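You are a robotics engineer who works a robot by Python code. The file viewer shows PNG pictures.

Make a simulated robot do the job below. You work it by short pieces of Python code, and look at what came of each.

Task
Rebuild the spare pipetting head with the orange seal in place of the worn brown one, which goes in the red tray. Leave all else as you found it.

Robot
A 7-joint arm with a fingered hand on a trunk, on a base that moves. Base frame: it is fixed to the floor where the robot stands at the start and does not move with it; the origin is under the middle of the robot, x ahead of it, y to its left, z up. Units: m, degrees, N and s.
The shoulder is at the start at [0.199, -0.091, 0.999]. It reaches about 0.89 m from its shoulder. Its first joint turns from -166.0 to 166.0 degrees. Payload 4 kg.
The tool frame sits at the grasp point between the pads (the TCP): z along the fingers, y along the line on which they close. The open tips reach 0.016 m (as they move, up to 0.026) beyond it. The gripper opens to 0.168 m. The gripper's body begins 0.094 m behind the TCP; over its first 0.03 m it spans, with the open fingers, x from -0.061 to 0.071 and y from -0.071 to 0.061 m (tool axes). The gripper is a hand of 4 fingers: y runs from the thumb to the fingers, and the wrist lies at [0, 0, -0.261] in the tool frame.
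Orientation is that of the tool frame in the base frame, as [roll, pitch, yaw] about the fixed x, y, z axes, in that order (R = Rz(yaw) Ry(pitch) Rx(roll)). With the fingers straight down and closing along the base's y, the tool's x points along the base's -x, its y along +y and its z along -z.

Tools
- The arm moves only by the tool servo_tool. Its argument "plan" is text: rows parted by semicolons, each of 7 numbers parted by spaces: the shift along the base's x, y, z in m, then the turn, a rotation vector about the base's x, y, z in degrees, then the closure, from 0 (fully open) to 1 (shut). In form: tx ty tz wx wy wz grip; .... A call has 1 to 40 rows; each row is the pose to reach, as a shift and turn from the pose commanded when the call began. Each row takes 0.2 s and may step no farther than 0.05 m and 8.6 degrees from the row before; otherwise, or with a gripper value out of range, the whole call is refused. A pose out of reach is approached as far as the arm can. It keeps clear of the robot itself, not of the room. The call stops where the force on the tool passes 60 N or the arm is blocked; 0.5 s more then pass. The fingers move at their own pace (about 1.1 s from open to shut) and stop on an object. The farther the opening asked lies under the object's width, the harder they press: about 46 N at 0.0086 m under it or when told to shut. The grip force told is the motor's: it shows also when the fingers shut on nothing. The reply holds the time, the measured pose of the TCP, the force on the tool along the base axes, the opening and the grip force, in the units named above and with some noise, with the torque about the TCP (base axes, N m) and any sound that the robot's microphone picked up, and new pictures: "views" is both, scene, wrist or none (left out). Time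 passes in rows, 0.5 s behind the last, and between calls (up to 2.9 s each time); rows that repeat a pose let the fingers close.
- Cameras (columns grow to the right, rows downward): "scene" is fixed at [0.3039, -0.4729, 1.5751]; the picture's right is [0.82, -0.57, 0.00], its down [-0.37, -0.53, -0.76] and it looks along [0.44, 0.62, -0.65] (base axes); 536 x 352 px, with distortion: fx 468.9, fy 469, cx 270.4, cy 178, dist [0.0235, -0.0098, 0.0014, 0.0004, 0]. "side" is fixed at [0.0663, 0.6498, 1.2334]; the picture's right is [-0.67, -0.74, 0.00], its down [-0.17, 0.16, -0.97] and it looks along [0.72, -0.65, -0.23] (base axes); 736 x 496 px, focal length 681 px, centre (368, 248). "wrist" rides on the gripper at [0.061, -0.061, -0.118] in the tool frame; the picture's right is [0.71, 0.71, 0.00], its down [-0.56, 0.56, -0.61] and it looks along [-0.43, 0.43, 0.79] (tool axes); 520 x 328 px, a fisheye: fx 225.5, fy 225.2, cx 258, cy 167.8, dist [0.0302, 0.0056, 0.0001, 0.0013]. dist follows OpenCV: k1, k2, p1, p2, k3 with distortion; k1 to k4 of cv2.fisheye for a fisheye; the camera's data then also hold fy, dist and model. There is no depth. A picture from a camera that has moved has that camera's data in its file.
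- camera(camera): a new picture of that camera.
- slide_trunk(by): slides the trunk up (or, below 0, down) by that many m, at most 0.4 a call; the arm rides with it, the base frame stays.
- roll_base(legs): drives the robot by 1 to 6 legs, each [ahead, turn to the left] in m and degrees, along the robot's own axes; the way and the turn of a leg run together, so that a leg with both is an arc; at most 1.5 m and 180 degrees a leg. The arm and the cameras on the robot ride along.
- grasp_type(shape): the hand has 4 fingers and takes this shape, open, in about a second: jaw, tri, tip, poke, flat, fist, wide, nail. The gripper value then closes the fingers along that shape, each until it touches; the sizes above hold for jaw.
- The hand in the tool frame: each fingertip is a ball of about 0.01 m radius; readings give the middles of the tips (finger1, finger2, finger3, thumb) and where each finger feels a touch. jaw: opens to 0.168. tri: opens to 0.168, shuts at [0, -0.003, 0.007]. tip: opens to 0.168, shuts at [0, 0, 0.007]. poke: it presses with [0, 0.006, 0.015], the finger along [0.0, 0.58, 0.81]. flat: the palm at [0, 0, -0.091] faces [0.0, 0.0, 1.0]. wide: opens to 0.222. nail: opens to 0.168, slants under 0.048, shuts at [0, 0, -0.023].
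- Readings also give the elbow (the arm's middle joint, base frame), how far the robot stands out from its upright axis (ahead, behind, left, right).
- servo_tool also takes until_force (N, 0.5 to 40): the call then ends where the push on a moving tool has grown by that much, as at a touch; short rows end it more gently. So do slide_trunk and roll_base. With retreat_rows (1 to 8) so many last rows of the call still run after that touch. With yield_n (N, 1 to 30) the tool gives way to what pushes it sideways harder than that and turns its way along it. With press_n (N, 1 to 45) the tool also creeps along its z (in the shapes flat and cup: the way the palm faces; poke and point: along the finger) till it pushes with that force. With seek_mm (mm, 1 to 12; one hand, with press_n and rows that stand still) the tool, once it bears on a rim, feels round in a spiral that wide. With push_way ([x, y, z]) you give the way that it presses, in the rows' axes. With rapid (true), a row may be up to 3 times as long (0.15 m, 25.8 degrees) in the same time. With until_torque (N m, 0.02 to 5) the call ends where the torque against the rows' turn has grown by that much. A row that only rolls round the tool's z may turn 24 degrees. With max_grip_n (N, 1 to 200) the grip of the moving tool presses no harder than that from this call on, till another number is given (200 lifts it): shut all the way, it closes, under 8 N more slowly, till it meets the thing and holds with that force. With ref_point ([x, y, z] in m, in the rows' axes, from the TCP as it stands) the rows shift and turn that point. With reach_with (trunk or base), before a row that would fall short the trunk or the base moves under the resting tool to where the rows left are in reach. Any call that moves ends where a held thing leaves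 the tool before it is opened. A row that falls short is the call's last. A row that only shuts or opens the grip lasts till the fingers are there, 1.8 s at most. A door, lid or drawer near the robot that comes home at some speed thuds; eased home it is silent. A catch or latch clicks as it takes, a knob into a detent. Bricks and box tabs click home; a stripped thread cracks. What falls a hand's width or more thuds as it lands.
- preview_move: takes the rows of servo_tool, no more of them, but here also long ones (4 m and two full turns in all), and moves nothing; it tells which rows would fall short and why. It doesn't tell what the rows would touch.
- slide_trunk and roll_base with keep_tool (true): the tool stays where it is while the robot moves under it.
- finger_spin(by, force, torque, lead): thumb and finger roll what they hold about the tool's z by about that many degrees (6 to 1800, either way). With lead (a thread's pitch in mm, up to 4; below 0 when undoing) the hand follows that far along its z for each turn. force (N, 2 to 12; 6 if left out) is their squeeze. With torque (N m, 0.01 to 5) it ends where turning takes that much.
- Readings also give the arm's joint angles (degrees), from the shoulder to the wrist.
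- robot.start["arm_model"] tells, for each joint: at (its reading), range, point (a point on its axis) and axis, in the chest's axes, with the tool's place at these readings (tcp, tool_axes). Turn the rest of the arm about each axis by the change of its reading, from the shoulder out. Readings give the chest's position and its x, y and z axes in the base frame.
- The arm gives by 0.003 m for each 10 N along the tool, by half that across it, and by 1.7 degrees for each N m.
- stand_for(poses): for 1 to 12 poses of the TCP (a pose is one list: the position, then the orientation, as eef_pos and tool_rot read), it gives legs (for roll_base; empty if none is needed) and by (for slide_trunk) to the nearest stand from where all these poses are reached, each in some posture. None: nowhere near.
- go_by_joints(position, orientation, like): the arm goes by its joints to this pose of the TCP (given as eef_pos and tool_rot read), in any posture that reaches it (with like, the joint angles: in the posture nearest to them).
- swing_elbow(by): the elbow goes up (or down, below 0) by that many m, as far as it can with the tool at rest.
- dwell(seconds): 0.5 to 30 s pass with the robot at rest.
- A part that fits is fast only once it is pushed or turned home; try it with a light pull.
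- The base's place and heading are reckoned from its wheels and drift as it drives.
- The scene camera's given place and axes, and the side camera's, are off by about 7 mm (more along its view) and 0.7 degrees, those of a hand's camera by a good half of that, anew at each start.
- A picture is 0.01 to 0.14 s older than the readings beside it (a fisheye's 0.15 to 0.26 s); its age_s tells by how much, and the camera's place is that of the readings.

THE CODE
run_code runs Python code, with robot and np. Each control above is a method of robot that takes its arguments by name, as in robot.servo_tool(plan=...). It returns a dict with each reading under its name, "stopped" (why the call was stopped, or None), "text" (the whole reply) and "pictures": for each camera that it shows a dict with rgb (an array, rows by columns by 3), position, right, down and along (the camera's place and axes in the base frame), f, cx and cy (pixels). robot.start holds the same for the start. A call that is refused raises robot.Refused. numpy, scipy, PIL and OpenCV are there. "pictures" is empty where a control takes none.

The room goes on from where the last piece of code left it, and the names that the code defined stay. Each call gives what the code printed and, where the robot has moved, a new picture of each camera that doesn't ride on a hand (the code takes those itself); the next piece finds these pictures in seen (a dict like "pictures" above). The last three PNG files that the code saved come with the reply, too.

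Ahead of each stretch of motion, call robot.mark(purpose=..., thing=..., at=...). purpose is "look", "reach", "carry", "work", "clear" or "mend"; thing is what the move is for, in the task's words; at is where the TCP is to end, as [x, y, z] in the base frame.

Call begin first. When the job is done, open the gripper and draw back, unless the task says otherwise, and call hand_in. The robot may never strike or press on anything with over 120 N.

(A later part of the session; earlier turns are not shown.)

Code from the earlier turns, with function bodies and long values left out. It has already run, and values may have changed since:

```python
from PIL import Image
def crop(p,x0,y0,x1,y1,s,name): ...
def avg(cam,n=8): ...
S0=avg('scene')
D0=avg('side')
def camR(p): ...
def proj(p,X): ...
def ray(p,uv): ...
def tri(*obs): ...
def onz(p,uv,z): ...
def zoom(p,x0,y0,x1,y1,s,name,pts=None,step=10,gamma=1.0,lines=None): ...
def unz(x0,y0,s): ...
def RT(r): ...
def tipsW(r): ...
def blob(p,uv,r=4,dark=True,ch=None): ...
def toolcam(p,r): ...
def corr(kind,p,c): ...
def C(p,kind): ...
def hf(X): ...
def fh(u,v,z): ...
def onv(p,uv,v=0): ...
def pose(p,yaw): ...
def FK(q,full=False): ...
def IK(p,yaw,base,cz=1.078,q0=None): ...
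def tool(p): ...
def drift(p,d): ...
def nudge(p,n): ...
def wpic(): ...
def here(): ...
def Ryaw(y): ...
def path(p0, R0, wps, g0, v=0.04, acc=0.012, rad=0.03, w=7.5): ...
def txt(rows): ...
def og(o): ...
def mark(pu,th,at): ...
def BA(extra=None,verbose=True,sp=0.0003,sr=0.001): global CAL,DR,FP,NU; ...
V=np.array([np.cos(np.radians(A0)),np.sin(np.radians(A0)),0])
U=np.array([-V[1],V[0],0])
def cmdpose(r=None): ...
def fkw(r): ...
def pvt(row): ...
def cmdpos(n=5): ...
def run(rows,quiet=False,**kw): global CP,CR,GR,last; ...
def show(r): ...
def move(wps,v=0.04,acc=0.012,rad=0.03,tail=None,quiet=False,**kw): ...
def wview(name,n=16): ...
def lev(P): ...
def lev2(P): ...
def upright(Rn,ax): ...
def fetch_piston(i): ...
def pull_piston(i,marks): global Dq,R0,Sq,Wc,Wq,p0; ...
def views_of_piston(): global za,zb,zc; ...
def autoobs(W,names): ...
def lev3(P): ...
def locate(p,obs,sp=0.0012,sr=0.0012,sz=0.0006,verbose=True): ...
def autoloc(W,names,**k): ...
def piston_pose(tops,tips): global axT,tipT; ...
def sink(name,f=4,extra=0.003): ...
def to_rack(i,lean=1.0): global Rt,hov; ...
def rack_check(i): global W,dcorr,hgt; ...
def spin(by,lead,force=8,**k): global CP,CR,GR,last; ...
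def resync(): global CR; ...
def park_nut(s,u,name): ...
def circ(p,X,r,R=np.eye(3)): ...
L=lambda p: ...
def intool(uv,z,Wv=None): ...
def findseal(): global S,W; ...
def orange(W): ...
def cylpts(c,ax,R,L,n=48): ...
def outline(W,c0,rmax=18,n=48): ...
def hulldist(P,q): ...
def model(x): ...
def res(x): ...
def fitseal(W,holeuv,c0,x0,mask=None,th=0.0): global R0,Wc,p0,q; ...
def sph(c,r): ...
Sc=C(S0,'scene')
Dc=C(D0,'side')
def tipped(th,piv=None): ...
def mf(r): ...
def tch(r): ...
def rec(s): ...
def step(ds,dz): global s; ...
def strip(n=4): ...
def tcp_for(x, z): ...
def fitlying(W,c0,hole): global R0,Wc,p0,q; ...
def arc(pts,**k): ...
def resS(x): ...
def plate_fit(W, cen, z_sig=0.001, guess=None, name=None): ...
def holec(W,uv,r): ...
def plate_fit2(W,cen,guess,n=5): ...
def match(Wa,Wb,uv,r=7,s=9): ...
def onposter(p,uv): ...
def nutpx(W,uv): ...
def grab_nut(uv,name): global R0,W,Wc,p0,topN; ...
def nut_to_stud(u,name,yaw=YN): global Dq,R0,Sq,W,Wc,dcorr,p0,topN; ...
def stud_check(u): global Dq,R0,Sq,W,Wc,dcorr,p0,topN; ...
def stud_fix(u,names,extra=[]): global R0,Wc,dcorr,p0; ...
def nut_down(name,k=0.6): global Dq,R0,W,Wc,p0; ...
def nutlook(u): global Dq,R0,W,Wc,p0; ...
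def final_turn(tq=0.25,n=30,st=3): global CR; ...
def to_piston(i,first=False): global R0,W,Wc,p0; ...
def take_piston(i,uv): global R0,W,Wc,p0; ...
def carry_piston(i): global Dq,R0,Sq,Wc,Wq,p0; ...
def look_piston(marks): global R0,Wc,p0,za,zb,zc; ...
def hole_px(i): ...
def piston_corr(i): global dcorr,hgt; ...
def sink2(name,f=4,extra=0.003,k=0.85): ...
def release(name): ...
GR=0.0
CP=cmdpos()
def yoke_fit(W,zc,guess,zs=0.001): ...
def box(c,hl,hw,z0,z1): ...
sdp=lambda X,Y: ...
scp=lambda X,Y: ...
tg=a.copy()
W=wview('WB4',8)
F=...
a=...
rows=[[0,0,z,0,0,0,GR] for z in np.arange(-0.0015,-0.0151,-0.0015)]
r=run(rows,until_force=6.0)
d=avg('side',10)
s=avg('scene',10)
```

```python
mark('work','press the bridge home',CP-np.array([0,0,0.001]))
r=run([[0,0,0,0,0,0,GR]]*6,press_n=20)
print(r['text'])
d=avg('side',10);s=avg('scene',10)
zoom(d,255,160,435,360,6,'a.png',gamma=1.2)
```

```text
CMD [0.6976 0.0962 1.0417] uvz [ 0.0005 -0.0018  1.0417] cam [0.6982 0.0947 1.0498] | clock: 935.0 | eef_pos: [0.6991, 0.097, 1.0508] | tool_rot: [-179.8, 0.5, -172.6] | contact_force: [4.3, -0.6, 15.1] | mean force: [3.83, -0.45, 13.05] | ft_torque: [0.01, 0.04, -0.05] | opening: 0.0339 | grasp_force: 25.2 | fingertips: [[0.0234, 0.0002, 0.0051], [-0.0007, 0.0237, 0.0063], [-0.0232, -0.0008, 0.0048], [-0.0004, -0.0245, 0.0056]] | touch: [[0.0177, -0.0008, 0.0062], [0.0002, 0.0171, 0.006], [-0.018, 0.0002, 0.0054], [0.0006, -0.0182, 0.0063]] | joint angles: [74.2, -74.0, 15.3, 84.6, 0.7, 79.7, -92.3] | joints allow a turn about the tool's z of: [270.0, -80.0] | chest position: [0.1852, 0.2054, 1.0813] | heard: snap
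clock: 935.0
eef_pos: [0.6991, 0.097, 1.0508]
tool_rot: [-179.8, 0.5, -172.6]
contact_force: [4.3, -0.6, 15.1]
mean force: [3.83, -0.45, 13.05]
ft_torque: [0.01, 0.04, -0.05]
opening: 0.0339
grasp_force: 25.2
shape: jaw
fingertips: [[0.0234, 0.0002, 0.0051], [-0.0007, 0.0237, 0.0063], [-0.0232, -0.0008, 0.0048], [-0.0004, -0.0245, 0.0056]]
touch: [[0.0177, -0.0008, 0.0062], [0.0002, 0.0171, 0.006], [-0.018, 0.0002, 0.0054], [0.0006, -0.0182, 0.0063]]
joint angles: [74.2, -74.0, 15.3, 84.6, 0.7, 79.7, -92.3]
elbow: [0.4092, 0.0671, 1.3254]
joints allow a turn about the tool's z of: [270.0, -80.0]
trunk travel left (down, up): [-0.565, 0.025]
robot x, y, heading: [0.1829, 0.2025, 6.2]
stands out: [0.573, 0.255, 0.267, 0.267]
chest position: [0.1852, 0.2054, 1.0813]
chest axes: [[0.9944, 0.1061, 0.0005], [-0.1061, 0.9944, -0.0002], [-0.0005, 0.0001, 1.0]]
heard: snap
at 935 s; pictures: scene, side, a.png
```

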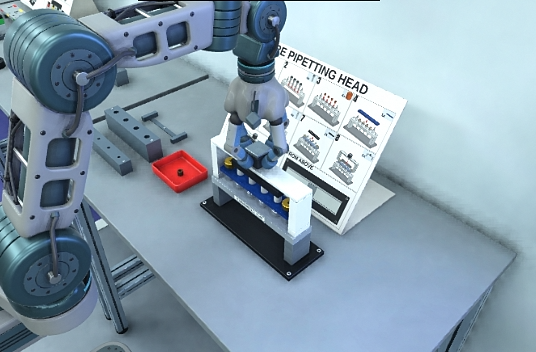

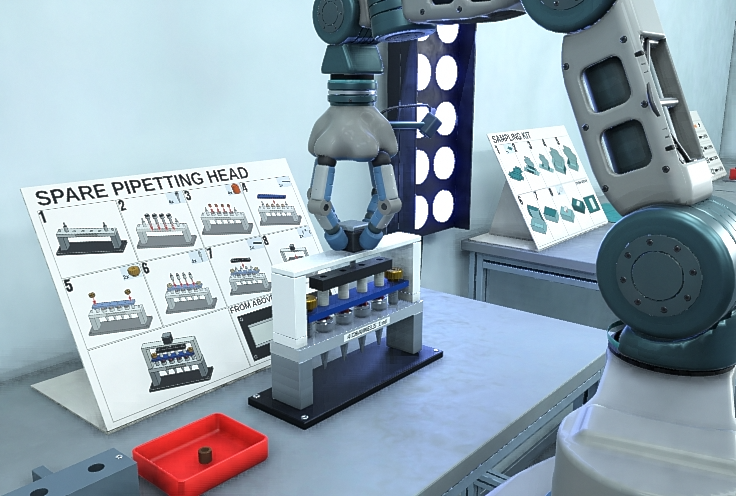

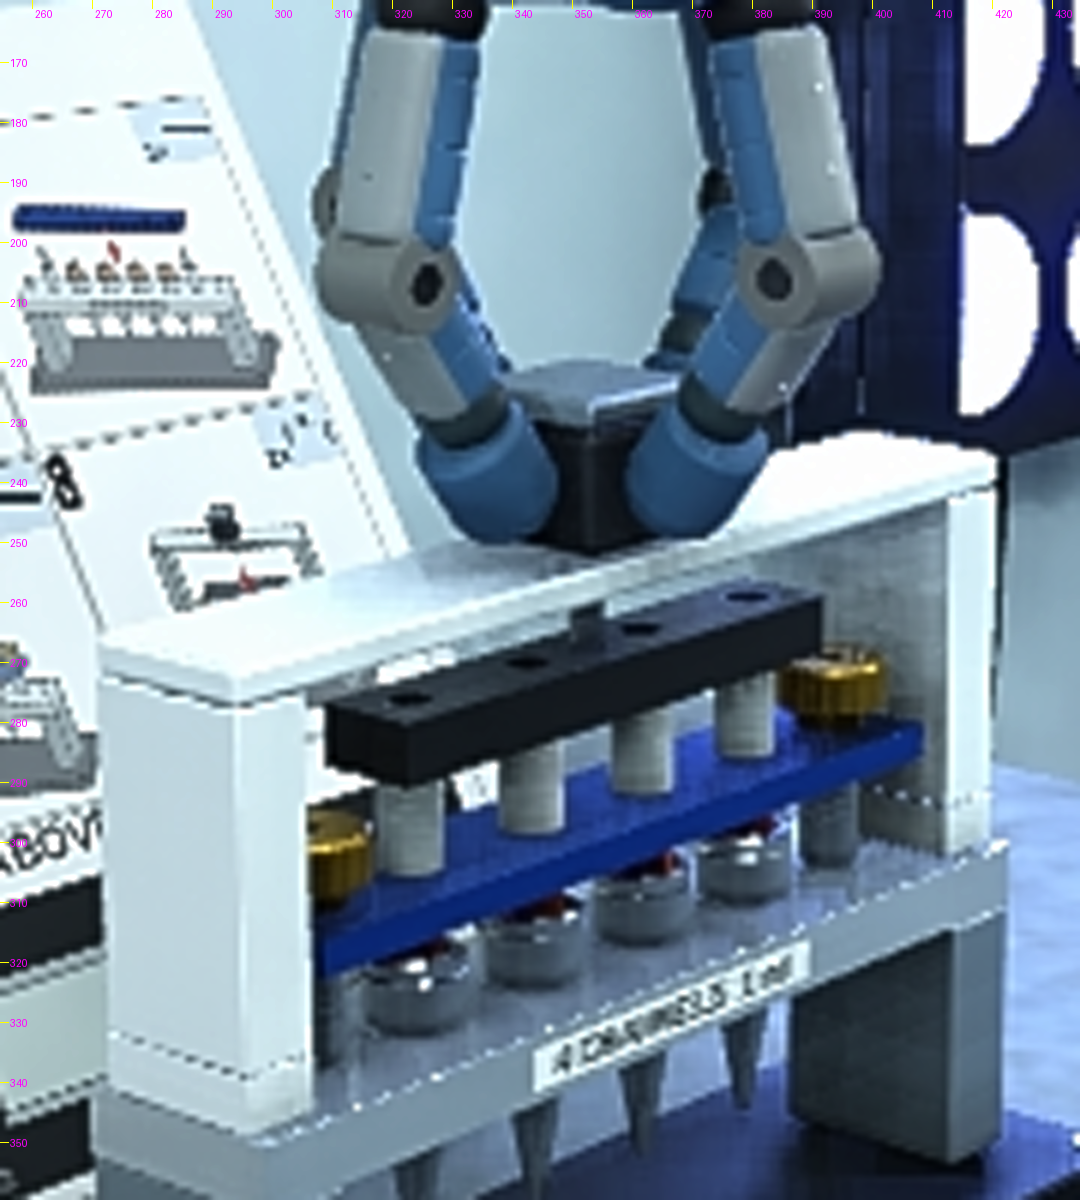

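```python
end=fh(0.04,-0.14,1.16)
mark('clear','bridge with motor',end)
r=run([[0,0,0.004,0,0,0,GR],[0,0,0.008,0,0,0,GR],[0,0,0.009,0,0,0,GR],[0,0,0.009,0,0,0,og(0.075)]])
r=move([(CP+np.array([0,0,0.075]),None,None,0.025),(end,None,0.0,0.035)],v=0.035,acc=0.009,rad=0.035)
print(r['text'])
d=avg('side',12);s=avg('scene',12)
Image.fromarray(np.vstack([D0['rgb'],d['rgb']])).resize((1104,1488),Image.BICUBIC).save('a.png')
Image.fromarray(np.vstack([S0['rgb'],s['rgb']])).resize((1072,1408),Image.BICUBIC).save('b.png')
A=np.hstack([D0['rgb'][205:430,240:450],d['rgb'][205:430,240:450]])
Image.fromarray(A).resize((A.shape[1]*4,A.shape[0]*4),Image.BICUBIC).save('c.png')
```

```text
CMD [0.6976 0.0962 1.0507] uvz [ 0.0005 -0.0018  1.0507] cam [0.6963 0.0949 1.0515] | clock: 936.7 | eef_pos: [0.698, 0.096, 1.0505] | tool_rot: [-179.8, 0.0, -172.4] | contact_force: [-0.5, 0.0, 0.5] | ft_torque: [-0.03, 0.01, -0.01] | opening: 0.0762 | grasp_force: 0.0 | fingertips: [[0.0471, 0.0004, 0.0069], [0.0006, 0.0471, 0.0064], [-0.0476, 0.0001, 0.0063], [0.0009, -0.0457, 0.0066]] | joint angles: [74.1, -73.8, 15.2, 84.7, 0.7, 80.2, -92.3] | joints allow a turn about the tool's z of: [270.0, -80.0] | chest position: [0.1856, 0.2052, 1.0813]
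CMD [0.5555 0.1177 1.16  ] uvz [ 0.04 -0.14  1.16] cam [0.5536 0.1147 1.1584] | clock: 939.1 | eef_pos: [0.5558, 0.1156, 1.1598] | tool_rot: [-179.8, 0.1, -172.5] | contact_force: [-0.6, -0.4, 0.5] | ft_torque: [-0.03, 0.01, -0.01] | opening: 0.1679 | grasp_force: 0.2 | fingertips: [[0.093, -0.0001, 0.0068], [-0.0003, 0.0939, 0.0064], [-0.0926, -0.0001, 0.0071], [0.0009, -0.093, 0.0066]] | joint angles: [77.9, -85.2, -10.7, 92.7, -1.0, 97.9, -83.1] | joints allow a turn about the tool's z of: [250.0, -90.0] | chest position: [0.1846, 0.2066, 1.0801]
clock: 939.1
eef_pos: [0.5558, 0.1156, 1.1598]
tool_rot: [-179.8, 0.1, -172.5]
contact_force: [-0.6, -0.4, 0.5]
ft_torque: [-0.03, 0.01, -0.01]
opening: 0.1679
grasp_force: 0.2
shape: jaw
fingertips: [[0.093, -0.0001, 0.0068], [-0.0003, 0.0939, 0.0064], [-0.0926, -0.0001, 0.0071], [0.0009, -0.093, 0.0066]]
joint angles: [77.9, -85.2, -10.7, 92.7, -1.0, 97.9, -83.1]
elbow: [0.2815, 0.0499, 1.3455]
joints allow a turn about the tool's z of: [250.0, -90.0]
trunk travel left (down, up): [-0.565, 0.025]
robot x, y, heading: [0.1829, 0.2025, 6.2]
stands out: [0.463, 0.255, 0.267, 0.267]
chest position: [0.1846, 0.2066, 1.0801]
chest axes: [[0.9944, 0.106, 0.0], [-0.106, 0.9944, 0.0001], [0.0, -0.0001, 1.0]]
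at 939 s; pictures: scene, side, a.png, b.png, c.png
```

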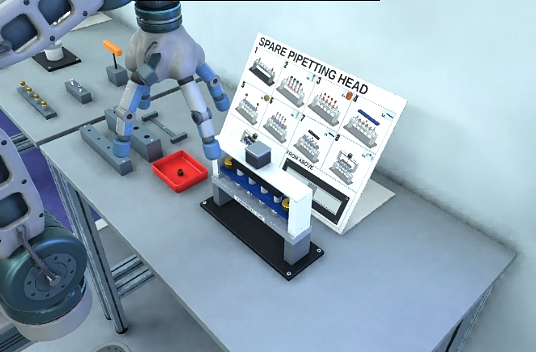

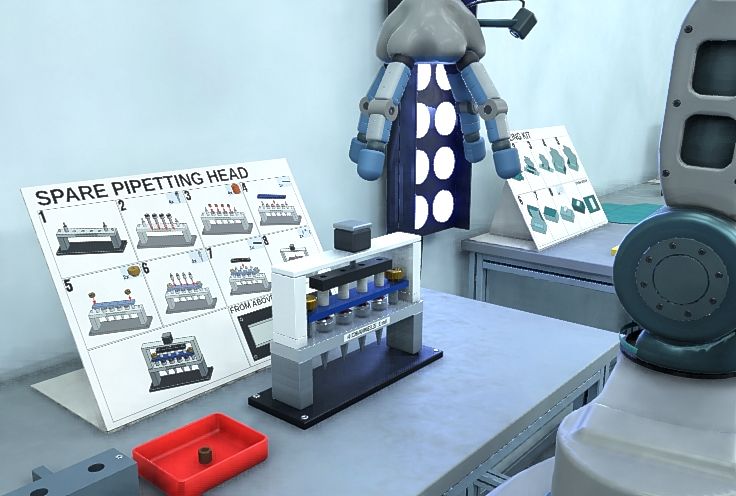

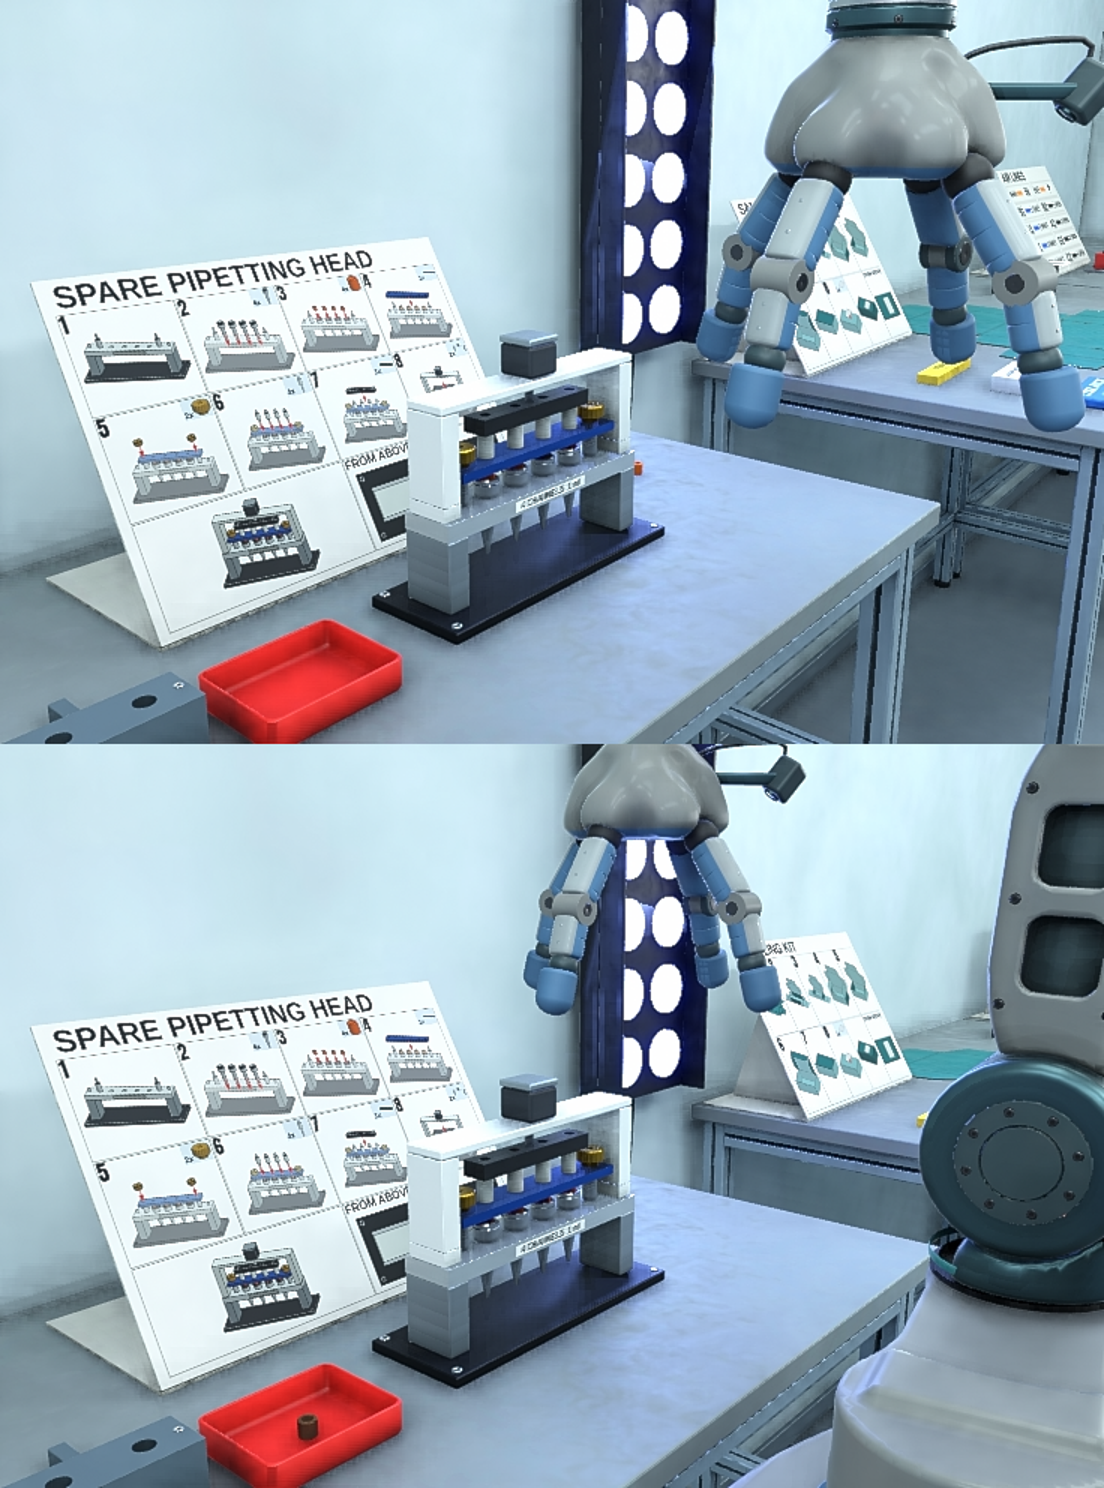

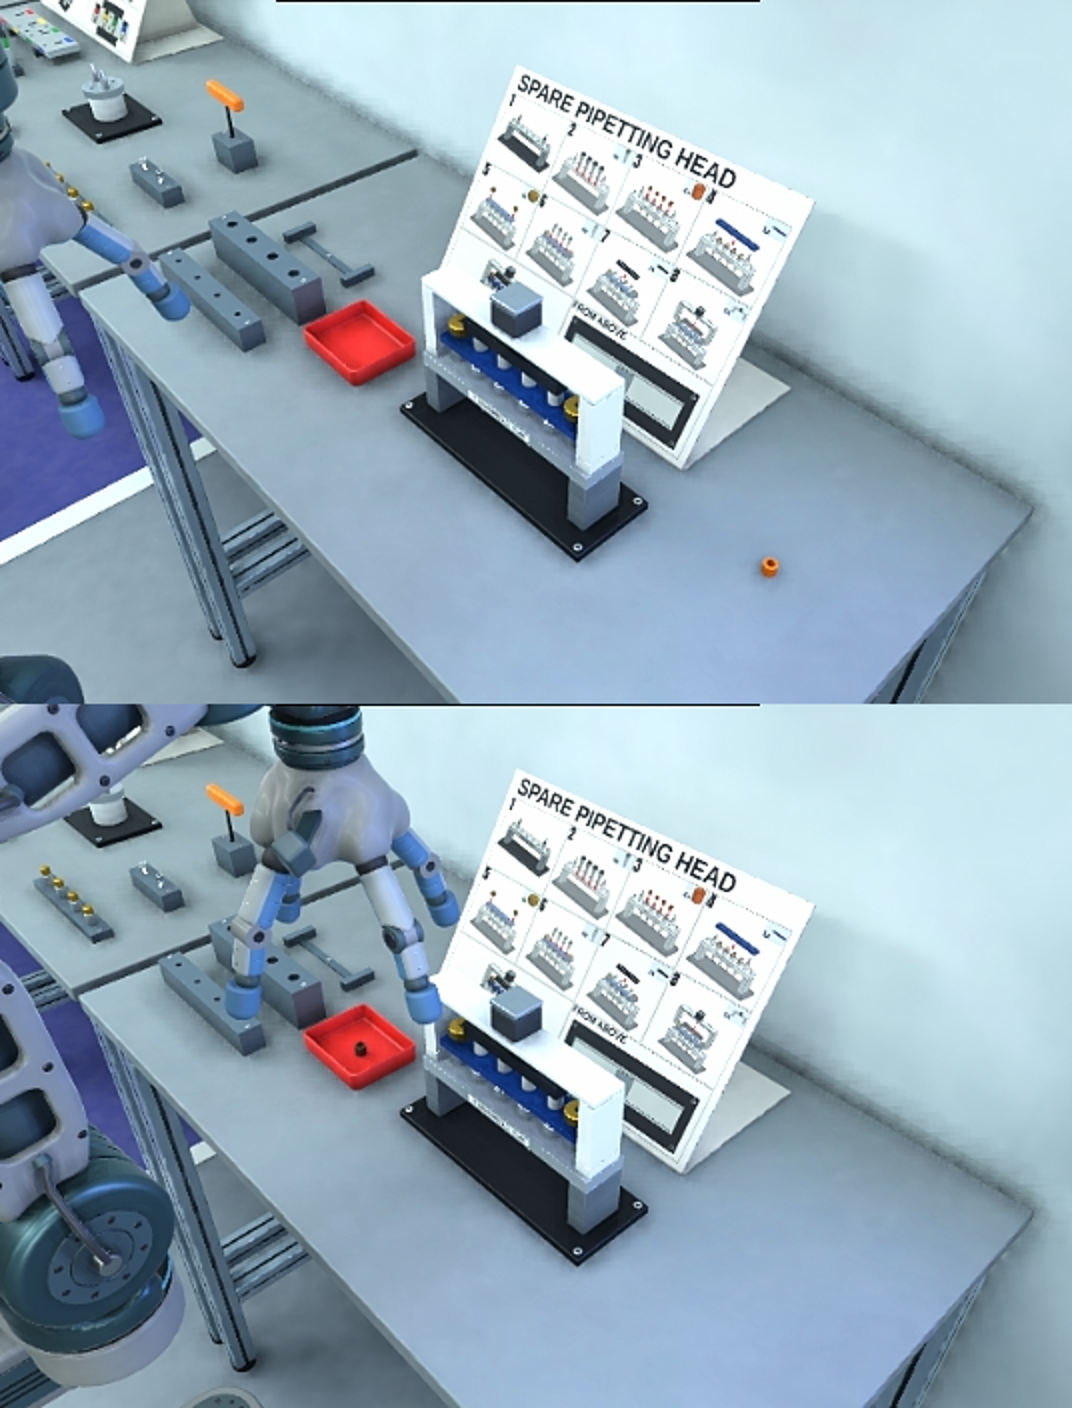

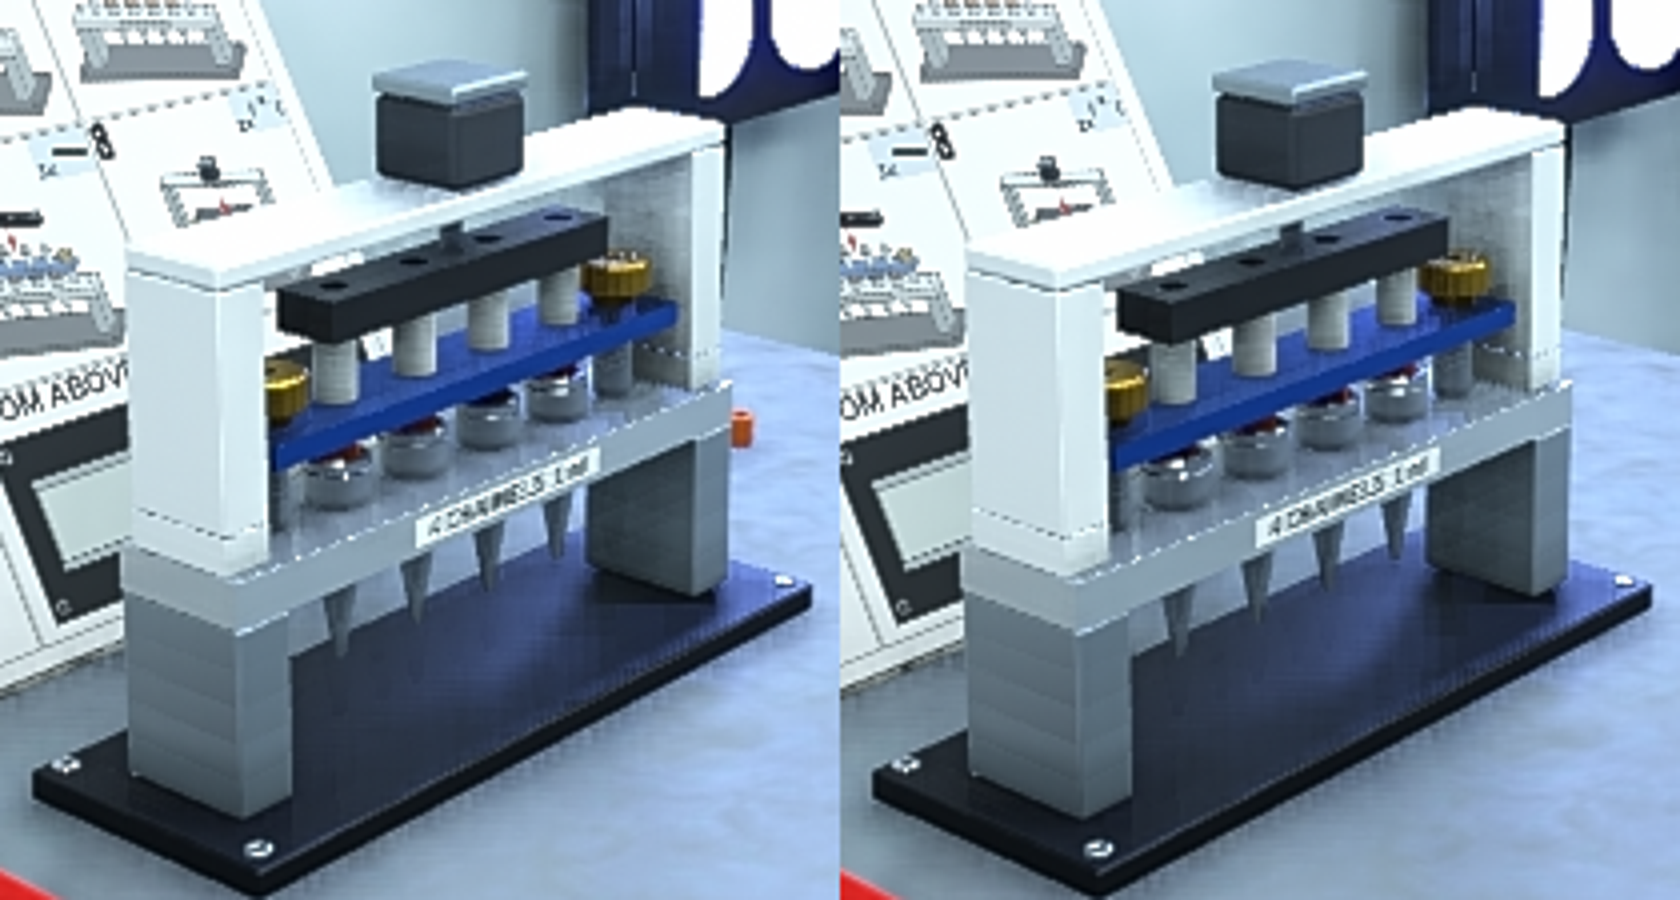

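Request:
hand_in()

```text
Handed in.
```

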